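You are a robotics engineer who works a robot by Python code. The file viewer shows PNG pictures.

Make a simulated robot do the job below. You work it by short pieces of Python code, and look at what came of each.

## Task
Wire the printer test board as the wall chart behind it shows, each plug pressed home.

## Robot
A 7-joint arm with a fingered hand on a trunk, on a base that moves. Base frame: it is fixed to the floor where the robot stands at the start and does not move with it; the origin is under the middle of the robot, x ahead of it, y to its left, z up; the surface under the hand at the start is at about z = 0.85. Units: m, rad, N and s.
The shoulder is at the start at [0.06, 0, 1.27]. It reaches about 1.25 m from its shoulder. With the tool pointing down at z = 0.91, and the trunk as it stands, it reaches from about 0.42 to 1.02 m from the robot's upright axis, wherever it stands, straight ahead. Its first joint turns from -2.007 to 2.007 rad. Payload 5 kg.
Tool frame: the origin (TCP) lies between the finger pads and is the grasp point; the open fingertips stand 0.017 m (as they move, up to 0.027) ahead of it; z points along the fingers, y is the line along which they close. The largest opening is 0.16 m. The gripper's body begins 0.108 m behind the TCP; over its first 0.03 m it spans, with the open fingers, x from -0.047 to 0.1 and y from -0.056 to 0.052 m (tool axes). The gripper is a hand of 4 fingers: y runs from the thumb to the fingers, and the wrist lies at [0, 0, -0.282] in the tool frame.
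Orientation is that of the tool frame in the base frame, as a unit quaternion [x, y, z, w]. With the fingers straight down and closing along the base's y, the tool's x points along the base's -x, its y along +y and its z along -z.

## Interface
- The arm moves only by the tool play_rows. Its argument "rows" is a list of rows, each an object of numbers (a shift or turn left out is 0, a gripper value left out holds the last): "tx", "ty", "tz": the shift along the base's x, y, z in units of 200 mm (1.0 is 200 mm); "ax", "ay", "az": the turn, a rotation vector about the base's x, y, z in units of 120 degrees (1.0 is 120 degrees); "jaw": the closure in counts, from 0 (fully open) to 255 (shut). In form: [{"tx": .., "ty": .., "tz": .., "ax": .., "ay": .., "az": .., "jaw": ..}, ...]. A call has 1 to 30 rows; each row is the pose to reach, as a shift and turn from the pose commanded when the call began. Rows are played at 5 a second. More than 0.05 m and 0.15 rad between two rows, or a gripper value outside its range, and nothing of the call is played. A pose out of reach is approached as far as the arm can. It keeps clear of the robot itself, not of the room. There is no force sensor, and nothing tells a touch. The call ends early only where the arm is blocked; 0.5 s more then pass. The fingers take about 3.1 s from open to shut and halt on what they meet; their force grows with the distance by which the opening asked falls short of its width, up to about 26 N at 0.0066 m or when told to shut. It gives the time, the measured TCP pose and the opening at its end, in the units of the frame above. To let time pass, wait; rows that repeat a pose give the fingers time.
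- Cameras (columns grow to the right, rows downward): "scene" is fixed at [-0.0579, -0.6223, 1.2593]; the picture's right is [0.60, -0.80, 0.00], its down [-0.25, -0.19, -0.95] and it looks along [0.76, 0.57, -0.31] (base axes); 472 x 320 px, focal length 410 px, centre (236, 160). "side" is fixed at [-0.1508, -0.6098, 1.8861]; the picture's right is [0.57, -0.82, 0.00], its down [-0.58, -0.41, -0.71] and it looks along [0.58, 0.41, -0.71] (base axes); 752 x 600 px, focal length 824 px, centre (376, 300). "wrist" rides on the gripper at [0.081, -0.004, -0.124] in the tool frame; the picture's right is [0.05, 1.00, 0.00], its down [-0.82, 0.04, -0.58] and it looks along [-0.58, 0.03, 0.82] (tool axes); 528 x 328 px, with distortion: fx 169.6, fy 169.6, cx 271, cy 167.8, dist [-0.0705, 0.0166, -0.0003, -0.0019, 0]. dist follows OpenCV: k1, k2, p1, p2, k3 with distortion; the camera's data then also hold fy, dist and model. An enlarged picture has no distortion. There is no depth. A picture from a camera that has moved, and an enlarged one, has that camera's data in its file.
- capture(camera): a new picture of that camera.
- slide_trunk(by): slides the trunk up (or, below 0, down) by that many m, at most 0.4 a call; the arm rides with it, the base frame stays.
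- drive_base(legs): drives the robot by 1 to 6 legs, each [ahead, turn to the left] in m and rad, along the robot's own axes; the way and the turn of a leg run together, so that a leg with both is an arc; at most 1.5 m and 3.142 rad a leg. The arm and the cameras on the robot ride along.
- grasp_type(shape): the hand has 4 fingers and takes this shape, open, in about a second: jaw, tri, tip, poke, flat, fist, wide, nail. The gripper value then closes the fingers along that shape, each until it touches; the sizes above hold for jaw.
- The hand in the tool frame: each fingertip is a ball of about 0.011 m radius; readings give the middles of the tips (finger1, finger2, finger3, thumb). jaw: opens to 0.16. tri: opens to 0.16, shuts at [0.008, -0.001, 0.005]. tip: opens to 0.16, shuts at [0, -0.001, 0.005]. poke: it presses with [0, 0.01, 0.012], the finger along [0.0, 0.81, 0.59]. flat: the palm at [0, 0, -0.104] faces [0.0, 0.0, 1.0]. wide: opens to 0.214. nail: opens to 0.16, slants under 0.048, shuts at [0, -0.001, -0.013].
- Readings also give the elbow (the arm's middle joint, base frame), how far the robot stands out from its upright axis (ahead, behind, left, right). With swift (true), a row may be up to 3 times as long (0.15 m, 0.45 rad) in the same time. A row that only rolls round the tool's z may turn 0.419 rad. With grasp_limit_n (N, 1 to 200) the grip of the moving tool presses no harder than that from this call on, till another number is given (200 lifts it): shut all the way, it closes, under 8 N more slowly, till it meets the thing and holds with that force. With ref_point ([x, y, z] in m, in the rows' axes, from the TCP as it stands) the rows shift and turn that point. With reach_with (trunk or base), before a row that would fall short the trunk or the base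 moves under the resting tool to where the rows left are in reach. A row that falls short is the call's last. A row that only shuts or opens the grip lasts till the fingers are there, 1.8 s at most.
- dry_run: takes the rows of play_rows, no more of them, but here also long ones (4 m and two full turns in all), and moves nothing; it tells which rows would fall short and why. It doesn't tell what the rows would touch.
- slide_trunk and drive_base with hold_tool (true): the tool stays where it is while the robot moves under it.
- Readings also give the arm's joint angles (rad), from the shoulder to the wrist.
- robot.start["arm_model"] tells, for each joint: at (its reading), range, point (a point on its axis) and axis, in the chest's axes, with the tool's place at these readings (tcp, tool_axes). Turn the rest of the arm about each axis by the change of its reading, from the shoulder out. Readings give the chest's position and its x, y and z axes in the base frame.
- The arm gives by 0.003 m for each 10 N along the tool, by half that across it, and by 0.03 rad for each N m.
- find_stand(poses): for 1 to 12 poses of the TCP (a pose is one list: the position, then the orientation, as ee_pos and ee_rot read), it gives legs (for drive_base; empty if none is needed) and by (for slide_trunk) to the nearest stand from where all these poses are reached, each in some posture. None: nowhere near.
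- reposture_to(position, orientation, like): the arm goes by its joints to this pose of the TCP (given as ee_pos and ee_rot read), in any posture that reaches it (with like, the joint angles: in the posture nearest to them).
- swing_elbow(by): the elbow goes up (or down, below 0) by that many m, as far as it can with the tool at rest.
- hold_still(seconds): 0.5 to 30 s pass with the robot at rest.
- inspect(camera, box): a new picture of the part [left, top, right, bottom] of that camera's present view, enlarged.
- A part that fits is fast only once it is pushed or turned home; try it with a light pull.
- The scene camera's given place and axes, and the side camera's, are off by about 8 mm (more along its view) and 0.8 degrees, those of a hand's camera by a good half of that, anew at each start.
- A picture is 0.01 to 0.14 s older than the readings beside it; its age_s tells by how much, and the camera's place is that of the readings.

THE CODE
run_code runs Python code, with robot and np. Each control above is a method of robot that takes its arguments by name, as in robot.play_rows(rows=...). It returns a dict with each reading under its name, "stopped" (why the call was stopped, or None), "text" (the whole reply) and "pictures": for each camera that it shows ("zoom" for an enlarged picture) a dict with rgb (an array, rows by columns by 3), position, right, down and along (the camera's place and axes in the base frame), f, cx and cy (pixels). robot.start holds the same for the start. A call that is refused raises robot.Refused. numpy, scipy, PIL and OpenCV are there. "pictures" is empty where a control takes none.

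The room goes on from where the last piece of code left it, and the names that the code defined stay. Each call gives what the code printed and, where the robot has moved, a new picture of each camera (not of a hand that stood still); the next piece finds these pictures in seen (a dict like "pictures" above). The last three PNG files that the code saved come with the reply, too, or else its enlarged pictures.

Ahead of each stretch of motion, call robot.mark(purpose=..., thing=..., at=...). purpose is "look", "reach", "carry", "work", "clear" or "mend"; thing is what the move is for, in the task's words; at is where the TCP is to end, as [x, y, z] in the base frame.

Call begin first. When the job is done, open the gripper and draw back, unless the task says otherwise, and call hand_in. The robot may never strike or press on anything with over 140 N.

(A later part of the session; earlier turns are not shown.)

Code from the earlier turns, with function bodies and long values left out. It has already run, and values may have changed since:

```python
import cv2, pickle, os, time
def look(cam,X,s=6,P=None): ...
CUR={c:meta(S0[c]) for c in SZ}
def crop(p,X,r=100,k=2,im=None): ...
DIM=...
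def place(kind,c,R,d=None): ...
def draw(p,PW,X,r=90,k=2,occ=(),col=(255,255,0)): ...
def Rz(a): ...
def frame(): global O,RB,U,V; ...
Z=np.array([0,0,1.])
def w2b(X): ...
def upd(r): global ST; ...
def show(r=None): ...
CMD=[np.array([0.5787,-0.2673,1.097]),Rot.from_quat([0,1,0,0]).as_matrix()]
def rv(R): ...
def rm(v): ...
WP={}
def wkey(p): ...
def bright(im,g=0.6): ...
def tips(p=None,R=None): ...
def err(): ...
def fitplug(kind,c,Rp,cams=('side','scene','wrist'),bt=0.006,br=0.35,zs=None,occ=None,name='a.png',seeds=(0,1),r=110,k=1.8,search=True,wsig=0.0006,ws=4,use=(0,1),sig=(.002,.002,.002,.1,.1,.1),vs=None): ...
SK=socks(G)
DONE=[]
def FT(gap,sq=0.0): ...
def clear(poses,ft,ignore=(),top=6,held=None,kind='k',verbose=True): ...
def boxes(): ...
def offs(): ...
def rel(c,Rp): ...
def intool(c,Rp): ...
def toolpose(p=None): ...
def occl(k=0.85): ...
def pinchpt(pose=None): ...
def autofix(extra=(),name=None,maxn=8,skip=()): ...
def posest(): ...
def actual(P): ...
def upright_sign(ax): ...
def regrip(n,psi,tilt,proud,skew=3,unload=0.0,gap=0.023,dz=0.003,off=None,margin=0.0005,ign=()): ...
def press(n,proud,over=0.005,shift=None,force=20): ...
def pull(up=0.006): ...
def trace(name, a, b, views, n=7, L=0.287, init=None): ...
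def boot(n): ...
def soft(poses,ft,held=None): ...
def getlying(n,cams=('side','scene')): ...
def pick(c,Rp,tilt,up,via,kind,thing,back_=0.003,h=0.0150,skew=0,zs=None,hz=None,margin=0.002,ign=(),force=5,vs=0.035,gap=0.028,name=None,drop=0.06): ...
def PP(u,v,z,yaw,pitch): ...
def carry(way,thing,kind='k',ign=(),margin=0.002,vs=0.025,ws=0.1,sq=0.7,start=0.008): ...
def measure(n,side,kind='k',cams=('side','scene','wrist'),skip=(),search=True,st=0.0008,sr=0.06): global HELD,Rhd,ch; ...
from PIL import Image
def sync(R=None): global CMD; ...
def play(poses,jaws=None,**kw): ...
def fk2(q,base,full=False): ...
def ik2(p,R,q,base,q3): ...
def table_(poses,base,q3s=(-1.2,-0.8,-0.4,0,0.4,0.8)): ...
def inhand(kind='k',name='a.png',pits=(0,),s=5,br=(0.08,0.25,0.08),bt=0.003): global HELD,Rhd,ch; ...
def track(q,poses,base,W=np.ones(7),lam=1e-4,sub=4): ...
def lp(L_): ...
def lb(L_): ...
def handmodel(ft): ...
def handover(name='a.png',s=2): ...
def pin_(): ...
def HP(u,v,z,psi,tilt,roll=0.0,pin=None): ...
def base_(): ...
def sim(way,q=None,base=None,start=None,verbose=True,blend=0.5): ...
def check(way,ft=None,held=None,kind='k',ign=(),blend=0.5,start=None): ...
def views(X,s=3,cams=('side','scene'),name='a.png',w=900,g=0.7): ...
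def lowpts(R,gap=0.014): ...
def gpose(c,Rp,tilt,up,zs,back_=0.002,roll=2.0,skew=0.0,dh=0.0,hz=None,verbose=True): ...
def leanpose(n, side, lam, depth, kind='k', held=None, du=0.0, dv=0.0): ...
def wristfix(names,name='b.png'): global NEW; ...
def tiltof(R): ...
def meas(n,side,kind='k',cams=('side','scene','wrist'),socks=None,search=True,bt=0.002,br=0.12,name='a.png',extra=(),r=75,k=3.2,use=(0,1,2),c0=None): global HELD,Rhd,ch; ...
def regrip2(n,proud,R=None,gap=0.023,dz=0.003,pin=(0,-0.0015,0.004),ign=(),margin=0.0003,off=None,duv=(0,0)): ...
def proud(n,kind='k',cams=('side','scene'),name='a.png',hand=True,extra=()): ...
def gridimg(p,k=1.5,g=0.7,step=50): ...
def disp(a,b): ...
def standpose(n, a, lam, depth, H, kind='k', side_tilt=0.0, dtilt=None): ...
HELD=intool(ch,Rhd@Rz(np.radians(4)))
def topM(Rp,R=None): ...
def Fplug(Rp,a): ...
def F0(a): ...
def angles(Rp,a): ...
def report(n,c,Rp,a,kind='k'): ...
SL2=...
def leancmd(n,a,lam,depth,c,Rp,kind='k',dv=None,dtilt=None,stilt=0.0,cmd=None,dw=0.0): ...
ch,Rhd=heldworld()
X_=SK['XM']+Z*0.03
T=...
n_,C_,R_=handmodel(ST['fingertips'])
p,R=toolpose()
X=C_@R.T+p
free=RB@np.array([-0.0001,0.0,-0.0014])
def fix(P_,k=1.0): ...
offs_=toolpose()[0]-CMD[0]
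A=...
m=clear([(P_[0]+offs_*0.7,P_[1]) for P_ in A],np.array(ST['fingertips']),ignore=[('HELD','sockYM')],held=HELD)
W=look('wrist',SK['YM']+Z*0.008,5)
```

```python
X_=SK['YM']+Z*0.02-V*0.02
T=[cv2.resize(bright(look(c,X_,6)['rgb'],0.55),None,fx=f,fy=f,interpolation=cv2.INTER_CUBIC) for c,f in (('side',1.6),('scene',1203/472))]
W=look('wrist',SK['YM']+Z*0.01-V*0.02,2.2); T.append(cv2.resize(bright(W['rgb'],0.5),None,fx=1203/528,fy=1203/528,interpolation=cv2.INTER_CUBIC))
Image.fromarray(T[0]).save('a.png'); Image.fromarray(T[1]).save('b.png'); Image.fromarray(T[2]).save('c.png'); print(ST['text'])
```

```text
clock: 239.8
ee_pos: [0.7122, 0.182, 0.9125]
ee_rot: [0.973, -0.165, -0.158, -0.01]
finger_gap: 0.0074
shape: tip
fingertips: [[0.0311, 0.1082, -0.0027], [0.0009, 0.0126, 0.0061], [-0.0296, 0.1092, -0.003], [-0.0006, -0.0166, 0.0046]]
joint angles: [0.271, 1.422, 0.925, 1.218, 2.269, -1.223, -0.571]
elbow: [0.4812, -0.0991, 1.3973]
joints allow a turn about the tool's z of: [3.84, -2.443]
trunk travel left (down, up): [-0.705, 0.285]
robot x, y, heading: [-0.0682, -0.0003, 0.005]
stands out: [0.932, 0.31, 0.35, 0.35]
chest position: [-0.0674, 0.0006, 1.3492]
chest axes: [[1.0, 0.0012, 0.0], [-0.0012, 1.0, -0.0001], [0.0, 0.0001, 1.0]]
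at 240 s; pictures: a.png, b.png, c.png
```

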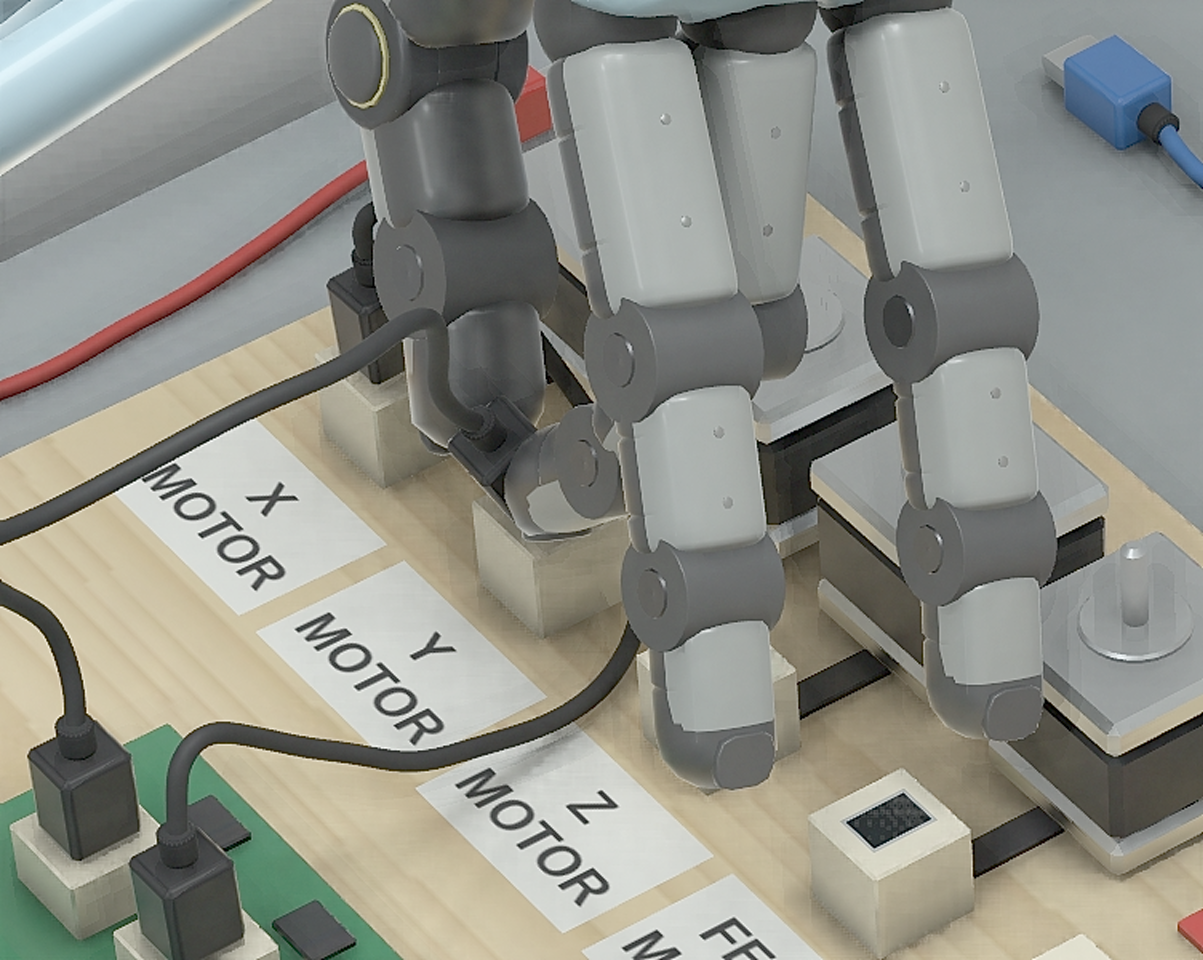

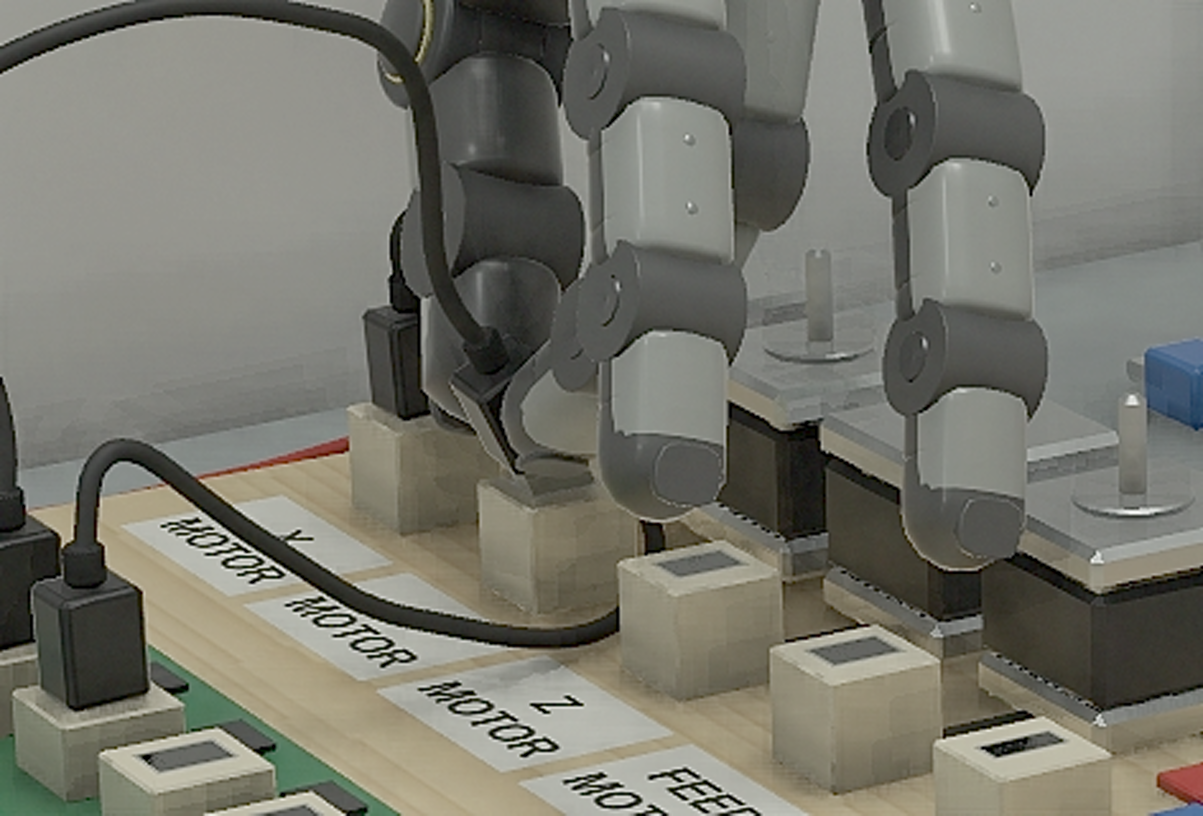

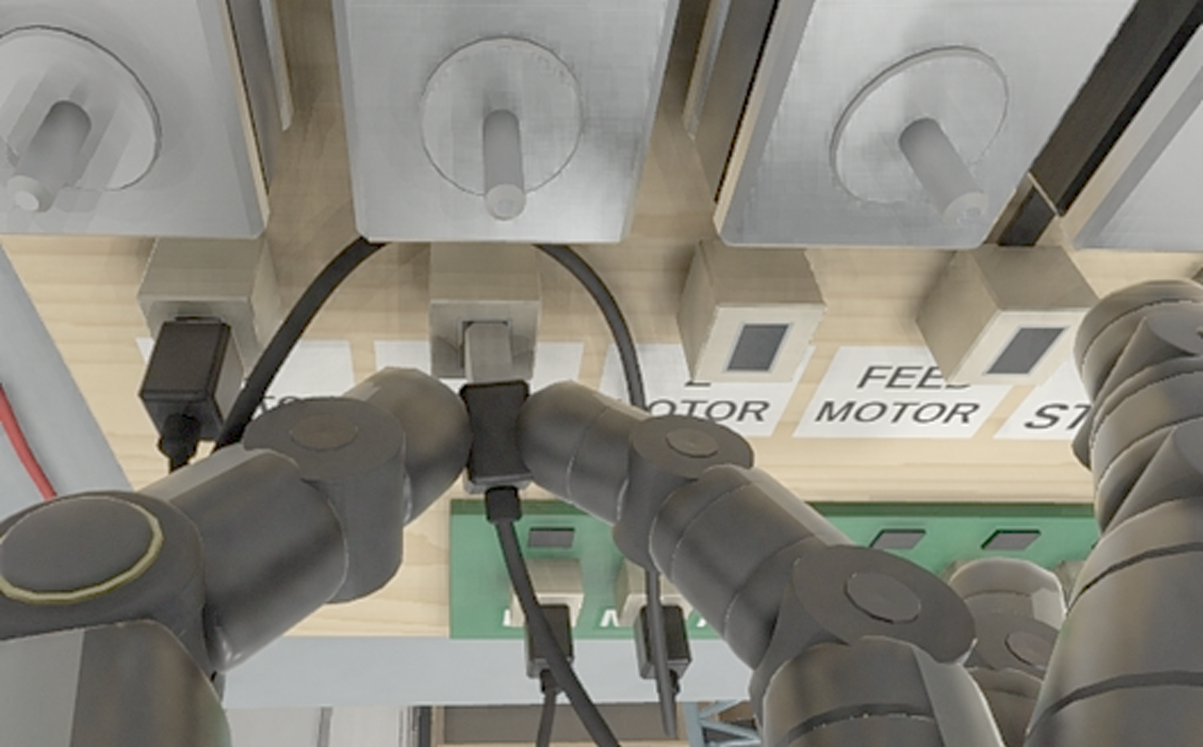

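```python
offs_=toolpose()[0]-CMD[0]; t0=tiltof(CMD[1]); c_,R_=ch.copy(),Rhd.copy()
# keep the hand's roll: the plug's 6 deg side tilt comes from the pinch being off to the right
def leancmd2(n,a,lam,depth,c,Rp,tilt,kind='k',dv=None,roll=None,dw=0.0,off=None,cmd=None):
    cmd=cmd or CMD; a=np.array(a,float); F,k=Fplug(Rp,a); w,t=SL2[kind][k]
    if dv is None: dv=(w/2-t/2*np.cos(np.radians(lam)))*min(1,lam/8)
    Fd=F0(a)@Rz(np.radians(lam)); cd=SK[n]-Z*depth+a*dv+F0(a)[:,2]*dw-Fd[:,0]*(0.010+DIM[kind][3])
    pl=F.T@(pinchpt(toolpose())-c); pl[2]=0; pn=cd+Fd@pl
    psi=np.degrees(np.arctan2(-cmd[1][:,1]@U,cmd[1][:,1]@V))+180; psi=90*round(psi/90)
    r0=np.degrees(np.arcsin(cmd[1][2,1])); P_=HP(0,0,0,psi,tilt,r0 if roll is None else roll)
    off=(toolpose()[0]-cmd[0]) if off is None else off
    return pn-P_[1]@PINC-off,P_[1]
PINC=np.array([0,-0.0012,0.0053])
print('now',w2b(pinchpt(toolpose()))*1e3,np.degrees(np.arcsin(CMD[1][2,1])),pin_())
of=free+Z*0.0008
A=[leancmd2('YM',U,l,d,c_,R_,t,roll=ro,off=of) for l,d,t,ro in [(25,0.0022,-18,2.2),(21,0.0026,-17,2.5),(16,0.0029,-13,2.8),(11,0.0032,-7,3),(6,0.0035,0,3),(2,0.0038,6,3),(0,0.0042,11,3),(0,0.005,14,3)]]
print([(w2b(a_[0]+a_[1]@PINC+free)*1e3).round(1).tolist() for a_ in A],np.degrees(rv(A[0][1]@CMD[1].T)@RB).round(1),((A[0][0]-CMD[0])@RB*1e3).round(1))
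m=clear([(P_[0]+free,P_[1]) for P_ in A],np.array(ST['fingertips']))
```

```text
now [111.3455 165.7237 906.1329] 1.9890421738319113 [ 0.     -0.0008  0.0054]
[[111.9, 167.7, 905.4], [113.4, 167.7, 905.4], [115.3, 167.7, 905.4], [117.2, 167.7, 905.2], [119.0, 167.7, 904.9], [120.4, 167.7, 904.4], [121.0, 167.7, 903.9], [121.0, 167.7, 903.1]] [-0.2 -0.2  1.8] [0.2 0.7 0.6]
  clearance mm: idle/motorFM -0.7@1, fingernail/sockYM 3.8@7, thumb/sockYM 5.6@7, thumbmid/plugXM 6.5@7, thumb/plugXM 7.0@7, thumbDIP/plugXM 7.2@5 of 8
at 240 s; pictures: none, as the robot has not moved
```

```python
play(A); show()
meas('YM',U,socks=['ZM','FM'],c0=(SK['YM']+Z*0.0175,Fplug(R_,U)[0].T.__rmatmul__(F0(U))@R_),bt=(0.002,0.002,0.003),br=0.15,r=90,k=2.7); err()
```

```text
t 241.9 stop None pos [0.7187, 0.1796, 0.9096] rot [0.981, -0.148, 0.116, 0.043] gap 0.0073
 tips [[0.03, 0.1088, -0.0021], [0.0, 0.0119, 0.0059], [-0.0296, 0.1092, -0.003], [-0.0003, -0.0164, 0.0028]]
 q [0.141, 1.161, 0.648, 1.644, 1.751, -0.738, 0.049] elbow [0.4671, -0.0405, 1.5157]
  wrist fix [-0.43  0.29 -0.22] [-0.01  0.02 -0.48] res mm {'ZM': 0.07, 'FM': 0.06}
scores [np.float64(0.299)]
uvz [0.1152 0.1655 0.9061] yaw(board),pitch,roll [ 0.4 86.5 86.2] low 0.8836 wcam [ 0. -0.  0.] sd [0.14 0.11 0.23] [0.8 0.4 0.3] [(2, 0.0), (38, 0.61), (163, 0.42)] 17s
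  tip - slot (u,v,z) mm [-0.32 -2.13 -1.64] side tilt -0.2 twist -4.2 lean 3.5 hand tilt 14.0
  finger, thumb in plug frame [ 2.   4.  12.2] [  0.4   5.1 -16.2]
 cam-derived - cmd (mm, board axes) [-1.08 -0.88 -0.17] deg [0.18 0.18 0.23]  ee-cmd [ 1.52 -0.55 -0.06] [ 0.13  0.07 -0.21]
at 242 s; pictures: scene, wrist, side, a.png
```

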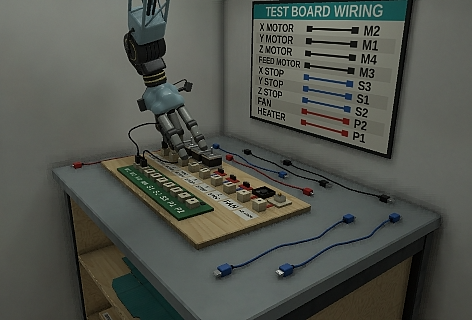

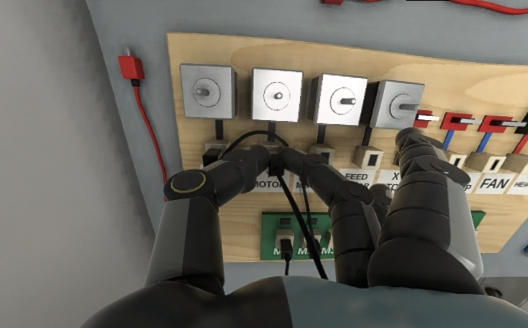

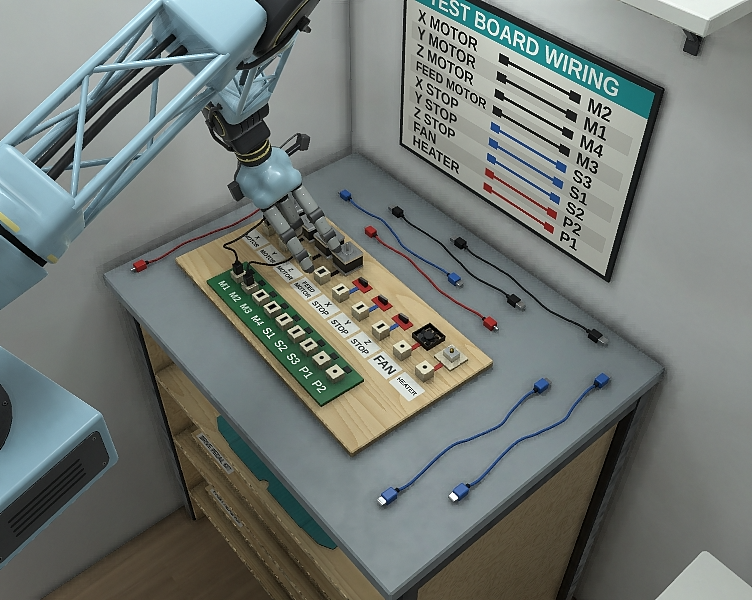

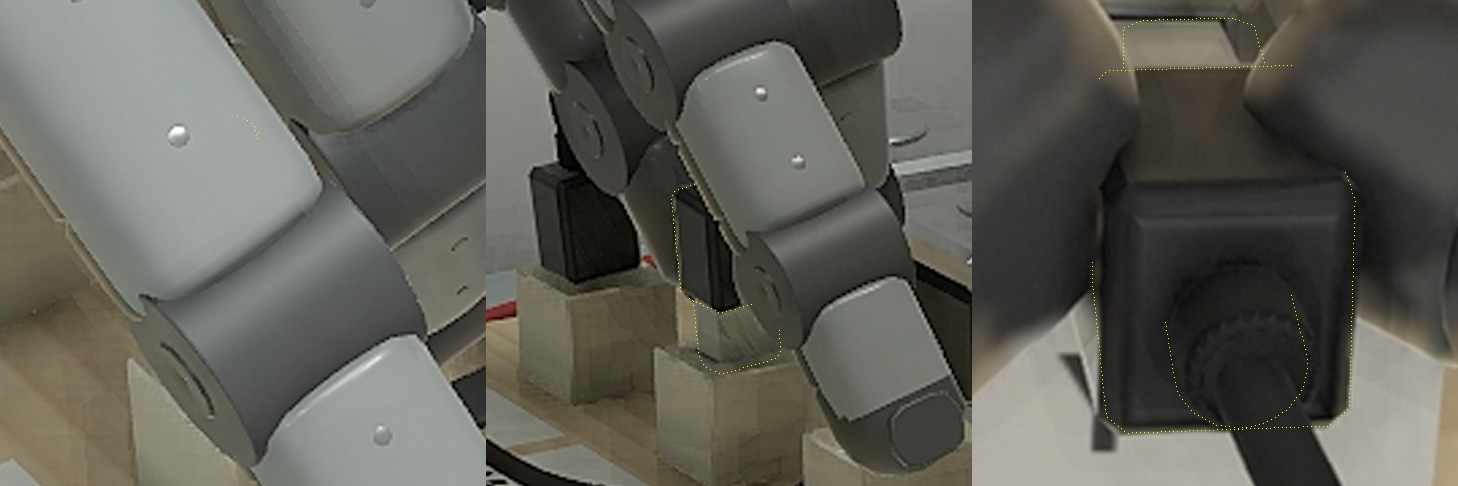

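```python
X_=SK['YM']+Z*0.012
Wc=look('scene',X_,6); Ww=look('wrist',X_,6)
Image.fromarray(np.hstack([cv2.resize(bright(crop(Wc,X_,70,4)['rgb'],0.5),(700,700),interpolation=cv2.INTER_CUBIC),cv2.resize(bright(crop(Ww,X_,150,3)['rgb'],0.5),(700,700),interpolation=cv2.INTER_CUBIC)])).save('b.png')
for s0 in (0,5):
    c0=SK['YM']+Z*0.020-V*0.001*(s0>0); R0=rm(U*np.radians(s0))@Fplug(R_,U)[0].T.__rmatmul__(F0(U))@R_
    ch,Rhd=fitplug('k',c0,R0,vs=[Wc,Ww],bt=(0.0015,0.0015,0.003),br=0.12,seeds=(0,),occ=occl(0.8),wsig=1e-4,r=120,k=2.7,sig=(.001,.001,.001,.05,.05,.05),use=(0,1,2),name='a.png'); report('YM',ch,Rhd,U); rel(ch,Rhd)
```

```text
scores [np.float64(0.416)]
uvz [0.1153 0.1662 0.9066] yaw(board),pitch,roll [ 58.8  84.6 146.6] low 0.8839 wcam [ 0. -0.  0.] sd [0.15 0.11 0.3 ] [0.7 0.4 0.3] [(39, 0.31), (163, 0.53)] 11s
  tip - slot (u,v,z) mm [-0.42  0.29 -1.11] side tilt 4.5 twist -2.3 lean 2.8 hand tilt 14.0
  finger, thumb in plug frame [ 1.4  4.3 12.8] [  2.1   4.3 -15.7]
scores [np.float64(0.45)]
uvz [0.1152 0.1661 0.9062] yaw(board),pitch,roll [ 57.7  84.5 145.2] low 0.8836 wcam [ 0. -0.  0.] sd [0.14 0.11 0.27] [0.8 0.4 0.3] [(40, 0.42), (162, 0.51)] 10s
  tip - slot (u,v,z) mm [-0.5   0.22 -1.49] side tilt 4.5 twist -2.6 lean 2.9 hand tilt 14.0
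  finger, thumb in plug frame [ 1.1  4.4 12.7] [  1.8   4.5 -15.7]
at 242 s; pictures: b.png, a.png
```

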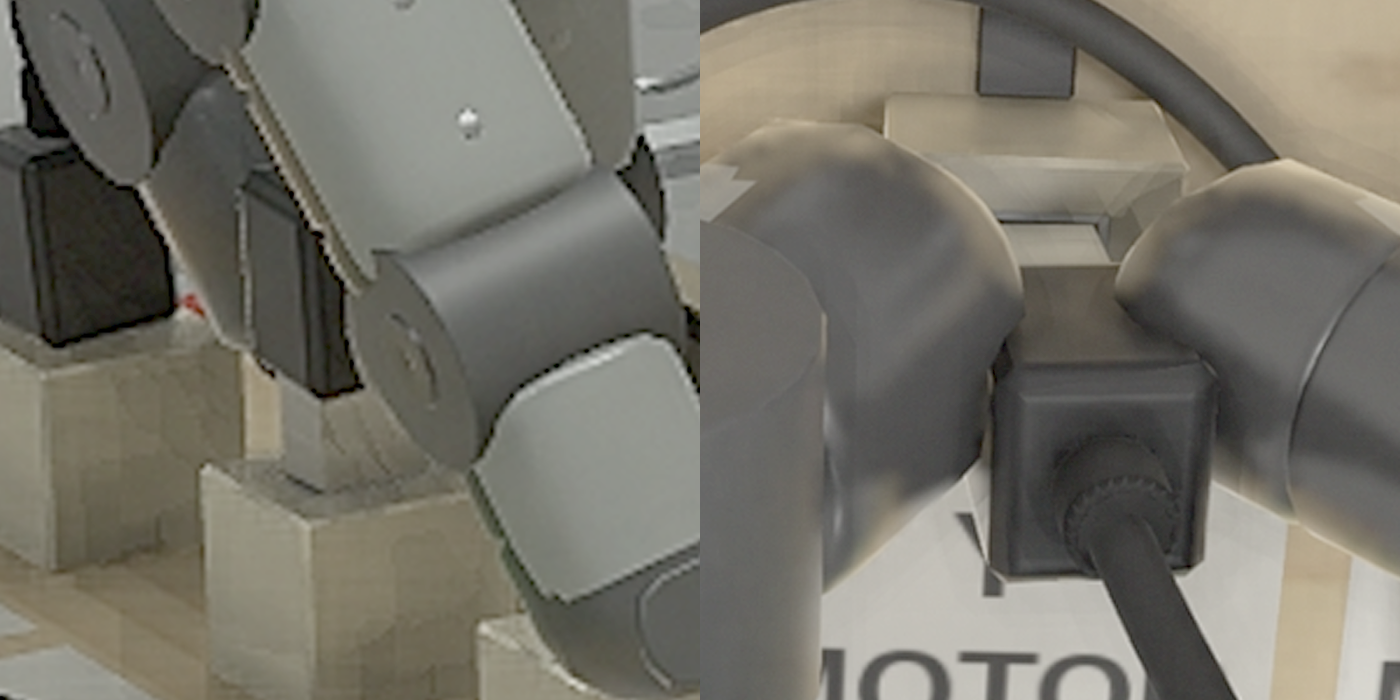

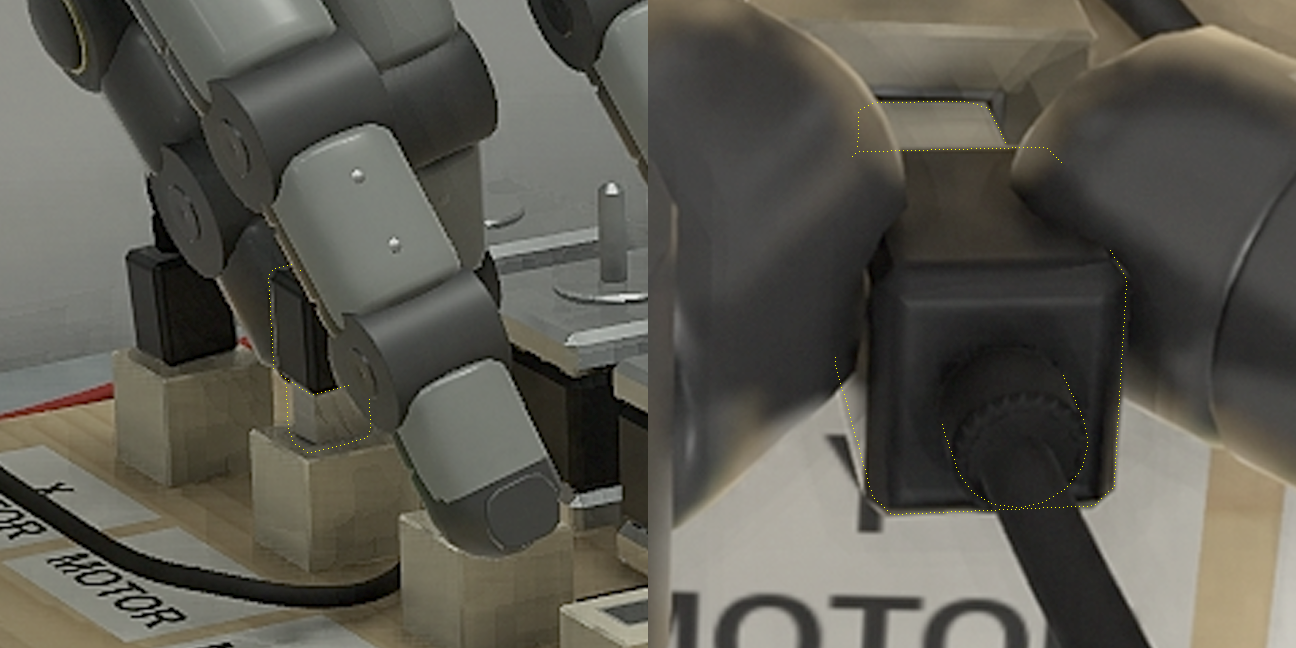

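```python
tip_=SK['YM']-Z*0.0015; p0,R0=CMD
def about(P_,cen,rvec,d): D=rm(rvec); return cen+D@(P_[0]-cen)+d,D@P_[1]
A=[about((p0,R0),tip_,-U*np.radians(r_),U*du+Z*dz) for r_,du,dz in [(1.8,0.0004,0.0006),(3.6,0.0008,0.0006),(3.6,0.0009,-0.001),(3.6,0.0009,-0.0026),(3.6,0.0009,-0.0036)]]
print(A[-1][1][2,1],((A[-1][0]-p0)@RB*1e3).round(1)); m=clear([(P_[0]+free,P_[1]) for P_ in A],FT(0.008,0.8))
play(A,255,grasp_limit_n=9); show()
def meas2(n,a,c0,R0,cams=('scene','wrist'),socks=None,kind='k',bt=(0.0015,0.0015,0.003),br=0.1):
    global ch,Rhd,HELD
    if socks: wristfix(socks,None)
    ch,Rhd=fitplug(kind,c0,R0,cams=cams,ws=6,bt=bt,br=br,seeds=(0,),occ=occl(0.8)+[(SK[m]+Z*h,0.009) for m in DONE for h in (0.006,0.014)],wsig=1e-4,r=120,k=2.7 if len(cams)==2 else 2,sig=(.001,.001,.001,.05,.05,.05),use=(0,1,2),name='a.png'); report(n,ch,Rhd,a,kind); rel(ch,Rhd); HELD=intool(ch,Rhd); err()
RU=Fplug(R_,U)[0].T.__rmatmul__(F0(U))@R_
meas2('YM',U,SK['YM']+Z*0.018,RU,socks=['FM','XS'])
```

```text
0.11493715049286662 [ 0.9  1.6 -3.6]
  clearance mm: thumbmid/plugXM 1.1@4, thumb/sockYM 2.2@4, thumbDIP/plugXM 3.1@4, thumb/plugXM 3.1@4, fingernail/sockYM 3.3@4, finger/sockYM 5.0@4 of 5
t 243.1 stop None pos [0.7183, 0.1809, 0.9078] rot [0.98, -0.145, 0.114, 0.073] gap 0.0059
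 tips [[0.0304, 0.0949, 0.0042], [0.0, 0.0119, 0.0059], [-0.0304, 0.0945, 0.0036], [0.0001, -0.0149, 0.0033]]
 q [0.11, 1.173, 0.639, 1.609, 1.775, -0.799, 0.024] elbow [0.4698, -0.0264, 1.5105]
  wrist fix [-4.12  3.73  4.14] [-0.7  -1.39  0.57] res mm {'FM': 14.22, 'XS': 0.03}
scores [np.float64(0.166)]
uvz [0.1173 0.1664 0.9064] yaw(board),pitch,roll [-157.5   86.4  -65.7] low 0.8838 wcam [-0. -0.  0.] sd [0.34 0.19 0.84] [1.6 1.  0.5] [(2, 0.0), (196, 0.16)] 15s
  tip - slot (u,v,z) mm [-0.86 -1.82 -1.37] side tilt -1.5 twist 1.7 lean -3.3 hand tilt 13.9
  finger, thumb in plug frame [ 6.5 -2.2  3.4] [  5.7  -3.  -23.5]
 cam-derived - cmd (mm, board axes) [-7.2   6.97 -1.36] deg [ 1.41  0.57 -1.27]  ee-cmd [-0.14 -1.04  1.73] [ 0.28 -0.25 -0.29]
at 243 s; pictures: scene, wrist, side, a.png
```

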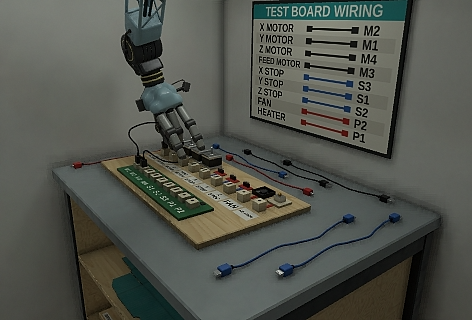

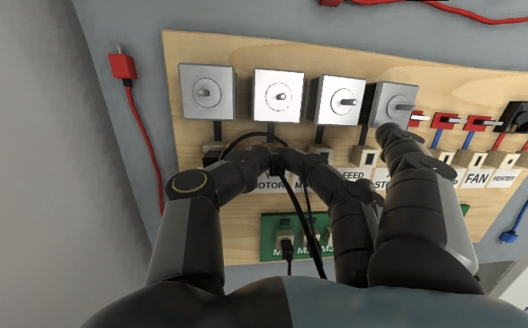

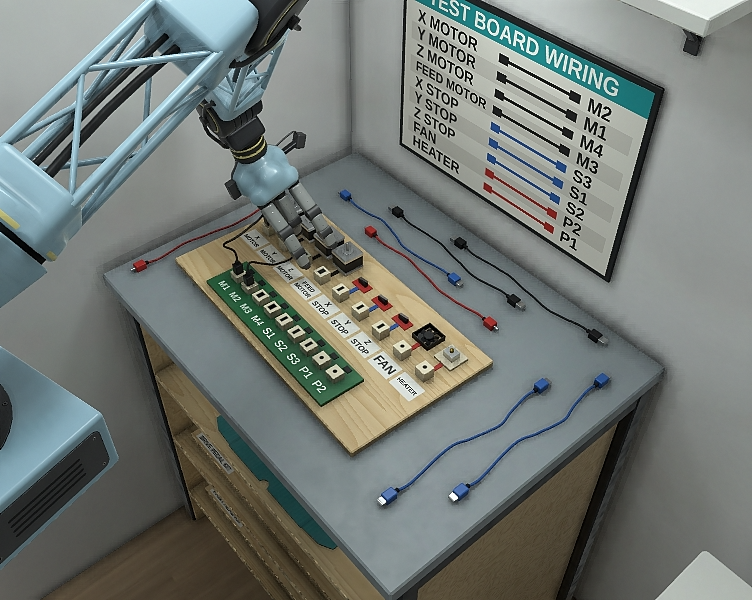

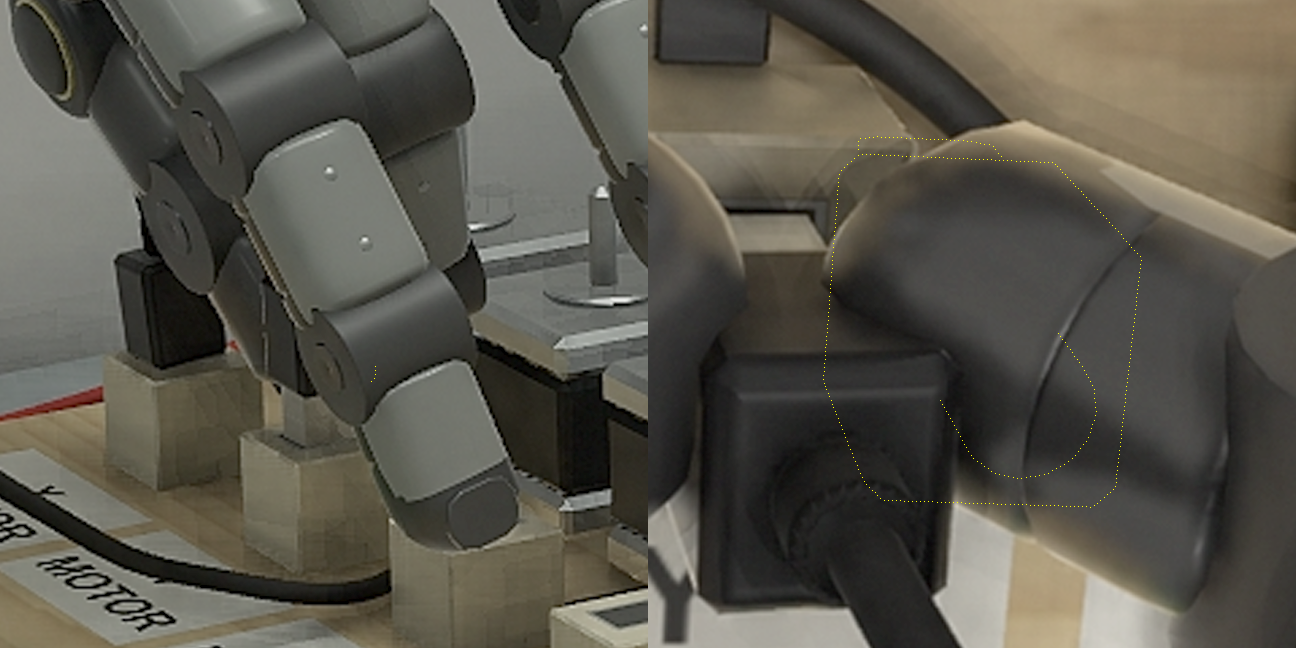

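```python
WP.pop(wkey(CUR['wrist']),None)
wristfix(['FM','YS','ZS'],'b.png')
meas2('YM',U,SK['YM']+Z*0.0195,RU)
print(tips().shape,[(w2b(t)*1e3).round(1).tolist() for t in tips()])
X_=SK['YM']+Z*0.012+V*0.025
Image.fromarray(cv2.resize(bright(crop(look('scene',X_,6),X_,110,3)['rgb'],0.5),(900,900),interpolation=cv2.INTER_CUBIC)).save('c.png')
```

```text
wrist fix [0.87 0.51 0.83] [-0.09  0.18  0.01] res mm {'FM': 0.05, 'YS': 0.56, 'ZS': 0.05}
scores [np.float64(0.489)]
uvz [0.1164 0.1665 0.9055] yaw(board),pitch,roll [ 74.7  87.7 163.9] low 0.8831 wcam [ 0. -0.  0.] sd [0.15 0.11 0.27] [0.9 0.4 0.3] [(31, 0.74), (152, 0.55)] 10s
  tip - slot (u,v,z) mm [-0.19 -0.35 -2.25] side tilt 2.2 twist -0.8 lean 0.6 hand tilt 13.9
  finger, thumb in plug frame [ 2.3  4.4 12.3] [  3.8   4.3 -14.6]
 cam-derived - cmd (mm, board axes) [-1.12 -1.59  1.06] deg [ 0.18  0.04 -0.11]  ee-cmd [-0.14 -1.04  1.73] [ 0.28 -0.25 -0.29]
(4, 3) [[150.0, 72.8, 921.0], [121.0, 154.3, 902.8], [90.8, 71.7, 906.9], [120.5, 181.2, 902.3]]
at 243 s; pictures: b.png, a.png, c.png
```

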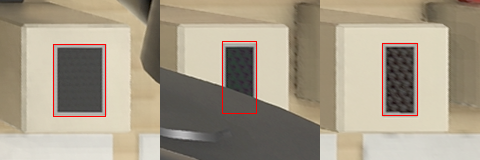

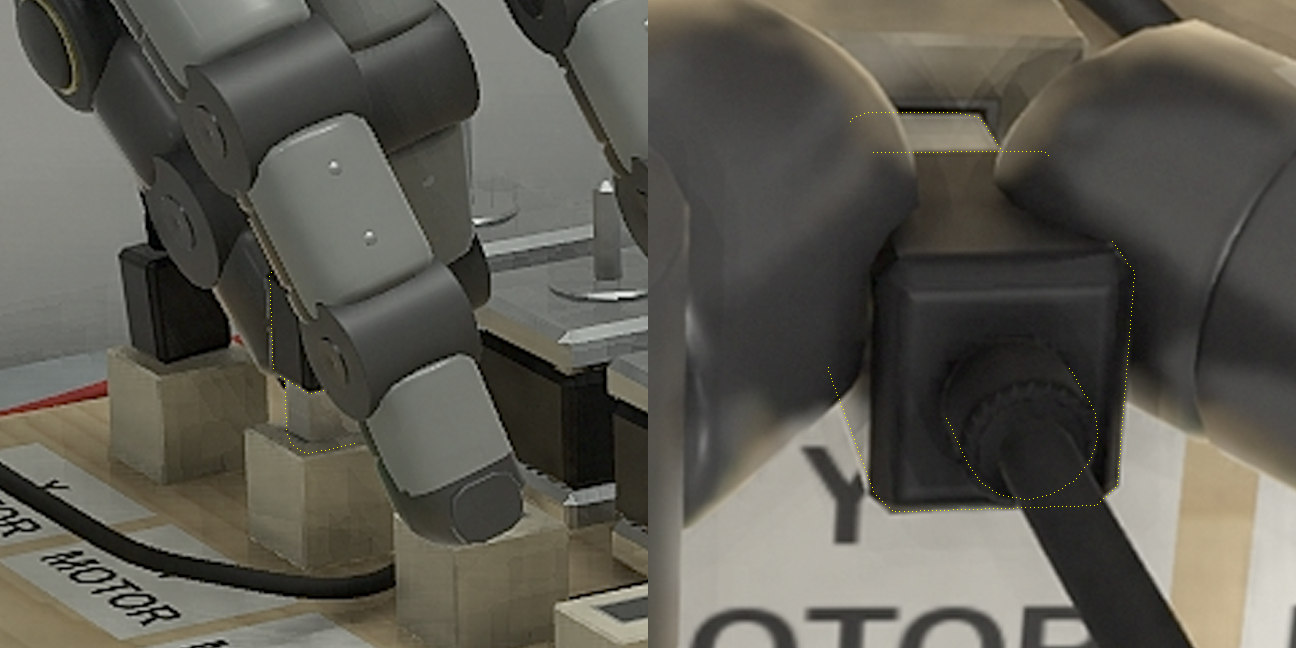

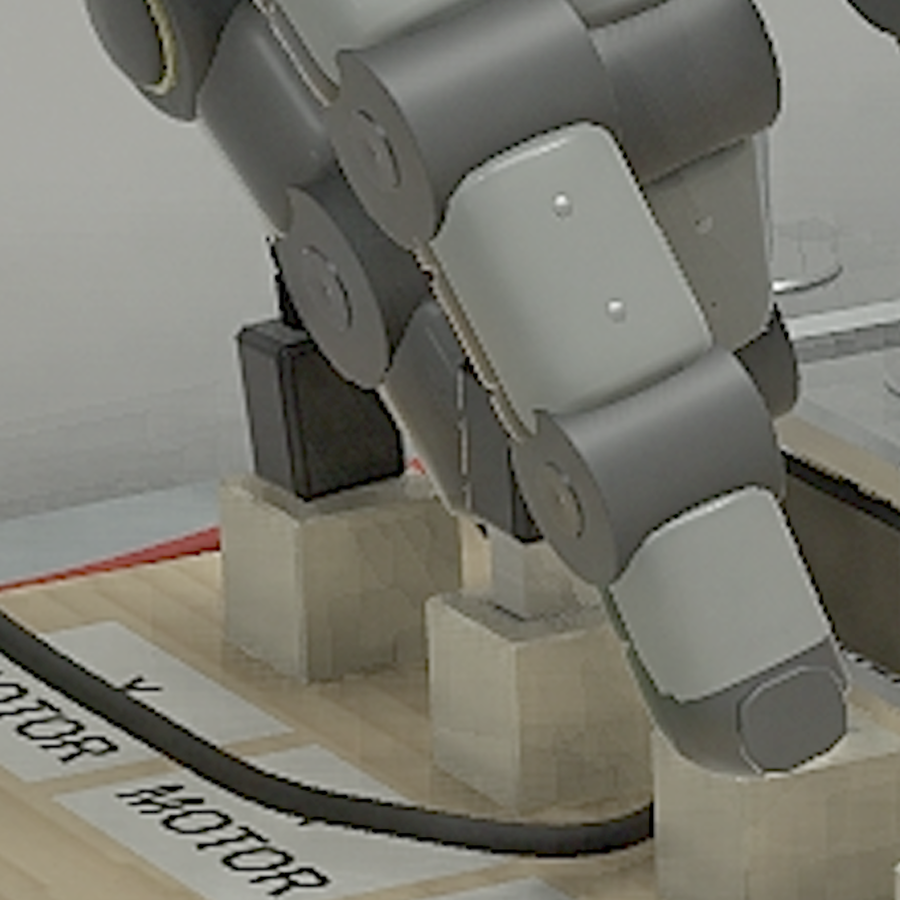

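```python
_boxes2=boxes if '_boxes2' not in globals() else _boxes2
def boxes():
    out=[b for b in _boxes2() if not b[0].startswith('plug')]
    for n in DONE:
        out.append(('plug'+n,SK[n]+Z*0.010,RB,np.array([0.0073,0.0069,0.010]))); out.append(('stub'+n,SK[n]+Z*0.030,RB,np.array([0.003,0.003,0.010])))
    return out
proud('XM',name=None)
ftn=np.array(ST['fingertips']); pn=pinchpt(toolpose())
for t in (14,30,40,48):
    for ro in (2,6):
        for dz,sq in ((0,0.55),(-0.004,1.0)):
            P_=HP(0.1205,0.1676,pn[2]+dz,0,t,ro); f_=FT(0.006,sq); f_[1]=ftn[1]; f_[3]=ftn[3]; print(t,ro,dz,end=''); clear([P_],f_,top=4)
```

```text
XM proud 0.0 mm off [-0.7  0.3] [0.  0.2 0.3] [(24, 0.58), (26, 0.58)] all [(np.float64(0.0), 28), (np.float64(0.1), 28), (np.float64(4.0), 4), (np.float64(6.3), 2)]
14 2 0  clearance mm: fingernail/sockYM 1.8@0, thumbmid/stubXM 3.3@0, thumb/sockYM 6.0@0, finger/sockYM 6.0@0 of 1
14 2 -0.004  clearance mm: idle/motorFM -2.2@0, fingernail/sockYM -0.2@0, thumbmid/stubXM 0.4@0, finger/sockYM 2.0@0 of 1
14 6 0  clearance mm: thumbmid/stubXM -0.2@0, fingernail/sockYM 2.9@0, thumb/sockYM 5.0@0, thumbnail/sockYM 5.9@0 of 1
14 6 -0.004  clearance mm: thumbmid/stubXM -3.6@0, fingernail/sockYM 0.8@0, thumb/sockYM 1.1@0, finger/sockYM 2.9@0 of 1
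30 2 0  clearance mm: fingernail/sockYM 1.8@0, thumbmid/stubXM 4.9@0, thumb/sockYM 5.9@0, finger/sockYM 6.1@0 of 1
30 2 -0.004  clearance mm: fingernail/sockYM -0.2@0, idle/sockFM 1.7@0, thumb/sockYM 2.0@0, finger/sockYM 2.2@0 of 1
30 6 0  clearance mm: fingernail/sockYM 3.0@0, thumbmid/stubXM 3.2@0, thumb/sockYM 4.9@0, thumbnail/sockYM 5.7@0 of 1
30 6 -0.004  clearance mm: fingernail/sockYM 0.8@0, thumb/sockYM 1.0@0, thumbmid/stubXM 2.0@0, finger/sockYM 3.0@0 of 1
40 2 0  clearance mm: fingernail/sockYM 2.4@0, idle/sockFM 5.2@0, thumb/sockYM 5.8@0, finger/sockYM 6.3@0 of 1
40 2 -0.004  clearance mm: idle/sockFM -1.2@0, fingernail/sockYM -0.2@0, thumb/sockYM 1.9@0, finger/sockYM 2.3@0 of 1
40 6 0  clearance mm: fingernail/sockYM 3.5@0, thumb/sockYM 4.8@0, thumbnail/sockYM 5.8@0, thumbDIP/stubXM 6.3@0 of 1
40 6 -0.004  clearance mm: idle/sockFM -0.5@0, fingernail/sockYM 0.7@0, thumb/sockYM 0.9@0, finger/sockYM 3.1@0 of 1
48 2 0  clearance mm: idle/sockFM 1.7@0, fingernail/sockYM 3.1@0, thumb/sockYM 5.6@0, finger/sockYM 6.4@0 of 1
48 2 -0.004  clearance mm: idle/sockFM -3.8@0, fingernail/sockYM -0.2@0, thumb/sockYM 1.7@0, finger/sockYM 2.4@0 of 1
48 6 0  clearance mm: fingernail/sockYM 4.2@0, thumb/sockYM 4.6@0, idle/sockFM 5.9@0, thumbnail/sockYM 6.0@0 of 1
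48 6 -0.004  clearance mm: idle/sockFM -4.2@0, thumb/sockYM 0.7@0, fingernail/sockYM 0.9@0, finger/sockYM 3.2@0 of 1
at 243 s; pictures: 971_zoom.png, 972_zoom.png
```

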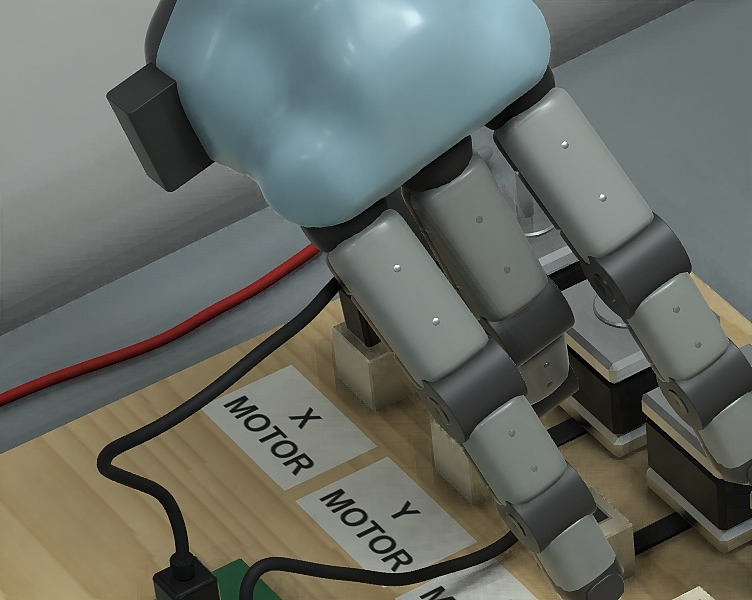

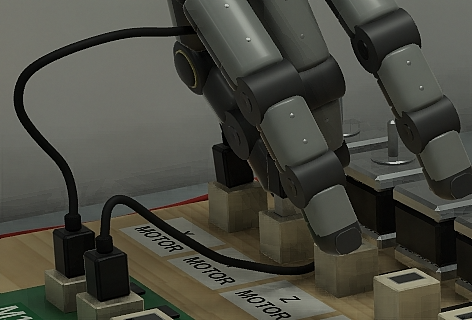

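```python
pn=pinchpt(toolpose()); tgt=np.array([0.1168+0.0044,0.1677,pn[2]+0.0002]); print(w2b(SK['YM']))
fr=RB@np.array([-0.0004,-0.0003,-0.0012])
A=[]
for t,ro,f in [(14,6.3,0.5),(15,6,1),(20,5.5,1),(27,5,1),(33,5,1),(35,5,1)]:
    P_=HP(*tgt,0,t,ro); P_=(P_[0]-fr,P_[1]); A.append((CMD[0]+(P_[0]-CMD[0])*f,P_[1]))
print([((a_[0]-CMD[0])@RB*1e3).round(1).tolist() for a_ in A]); sim(A)
play(A,255,grasp_limit_n=5); show()
ns=autofix(skip=('YM','ZM'),name='b.png')
meas2('YM',U,SK['YM']+Z*0.020,RU)
```

```text
[0.1169 0.1677 0.8856]
[[-0.1, -0.1, 1.2], [-0.4, -0.2, 2.5], [-0.8, -0.3, 2.3], [-1.3, -0.4, 2.1], [-1.7, -0.4, 1.9], [-1.8, -0.4, 1.8]]
  sim end [-0.04  1.12  0.47  1.81  1.17 -0.8   0.71] err 0.0000 margin j4 0.76 maxstep 0.13 elbow Vt 0.10..0.15
t 244.8 stop None pos [0.7166, 0.1811, 0.909] rot [0.944, -0.132, 0.292, 0.083] gap 0.0046
 tips [[0.0299, 0.0988, 0.0019], [0.0, 0.0119, 0.0059], [-0.0297, 0.0978, 0.0028], [0.0001, -0.0149, 0.0033]]
 q [-0.052, 1.108, 0.447, 1.813, 1.171, -0.784, 0.735] elbow [0.455, 0.0424, 1.5374]
  wrist fix [ 1.05  0.82 -0.56] [0.79 0.15 0.65] res mm {'YS': 8.75, 'ZS': 0.03, 'P2': 10.12}
 cam-derived - cmd (mm, board axes) [ 0.82 -1.11 -0.21] deg [ 0.21 -0.83 -0.46]  ee-cmd [ 0.02 -0.96  1.17] [ 0.44 -0.07 -0.05]
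scores [np.float64(0.258)]
uvz [0.1163 0.1681 0.9066] yaw(board),pitch,roll [ 36.7  86.8 125.7] low 0.8841 wcam [0. 0. 0.] sd [0.21 0.19 0.58] [0.7 1.1 1.1] [(5, 0.0), (135, 0.49)] 6s
  tip - slot (u,v,z) mm [ 0.4   1.18 -1.17] side tilt 1.9 twist -1.0 lean 2.5 hand tilt 34.8
  finger, thumb in plug frame [ 2.6  6.4 13.7] [  3.5   5.7 -13.2]
 cam-derived - cmd (mm, board axes) [ 0.82 -1.11 -0.21] deg [ 0.21 -0.83 -0.46]  ee-cmd [ 0.02 -0.96  1.17] [ 0.44 -0.07 -0.05]
at 245 s; pictures: scene, wrist, side, b.png, a.png
```

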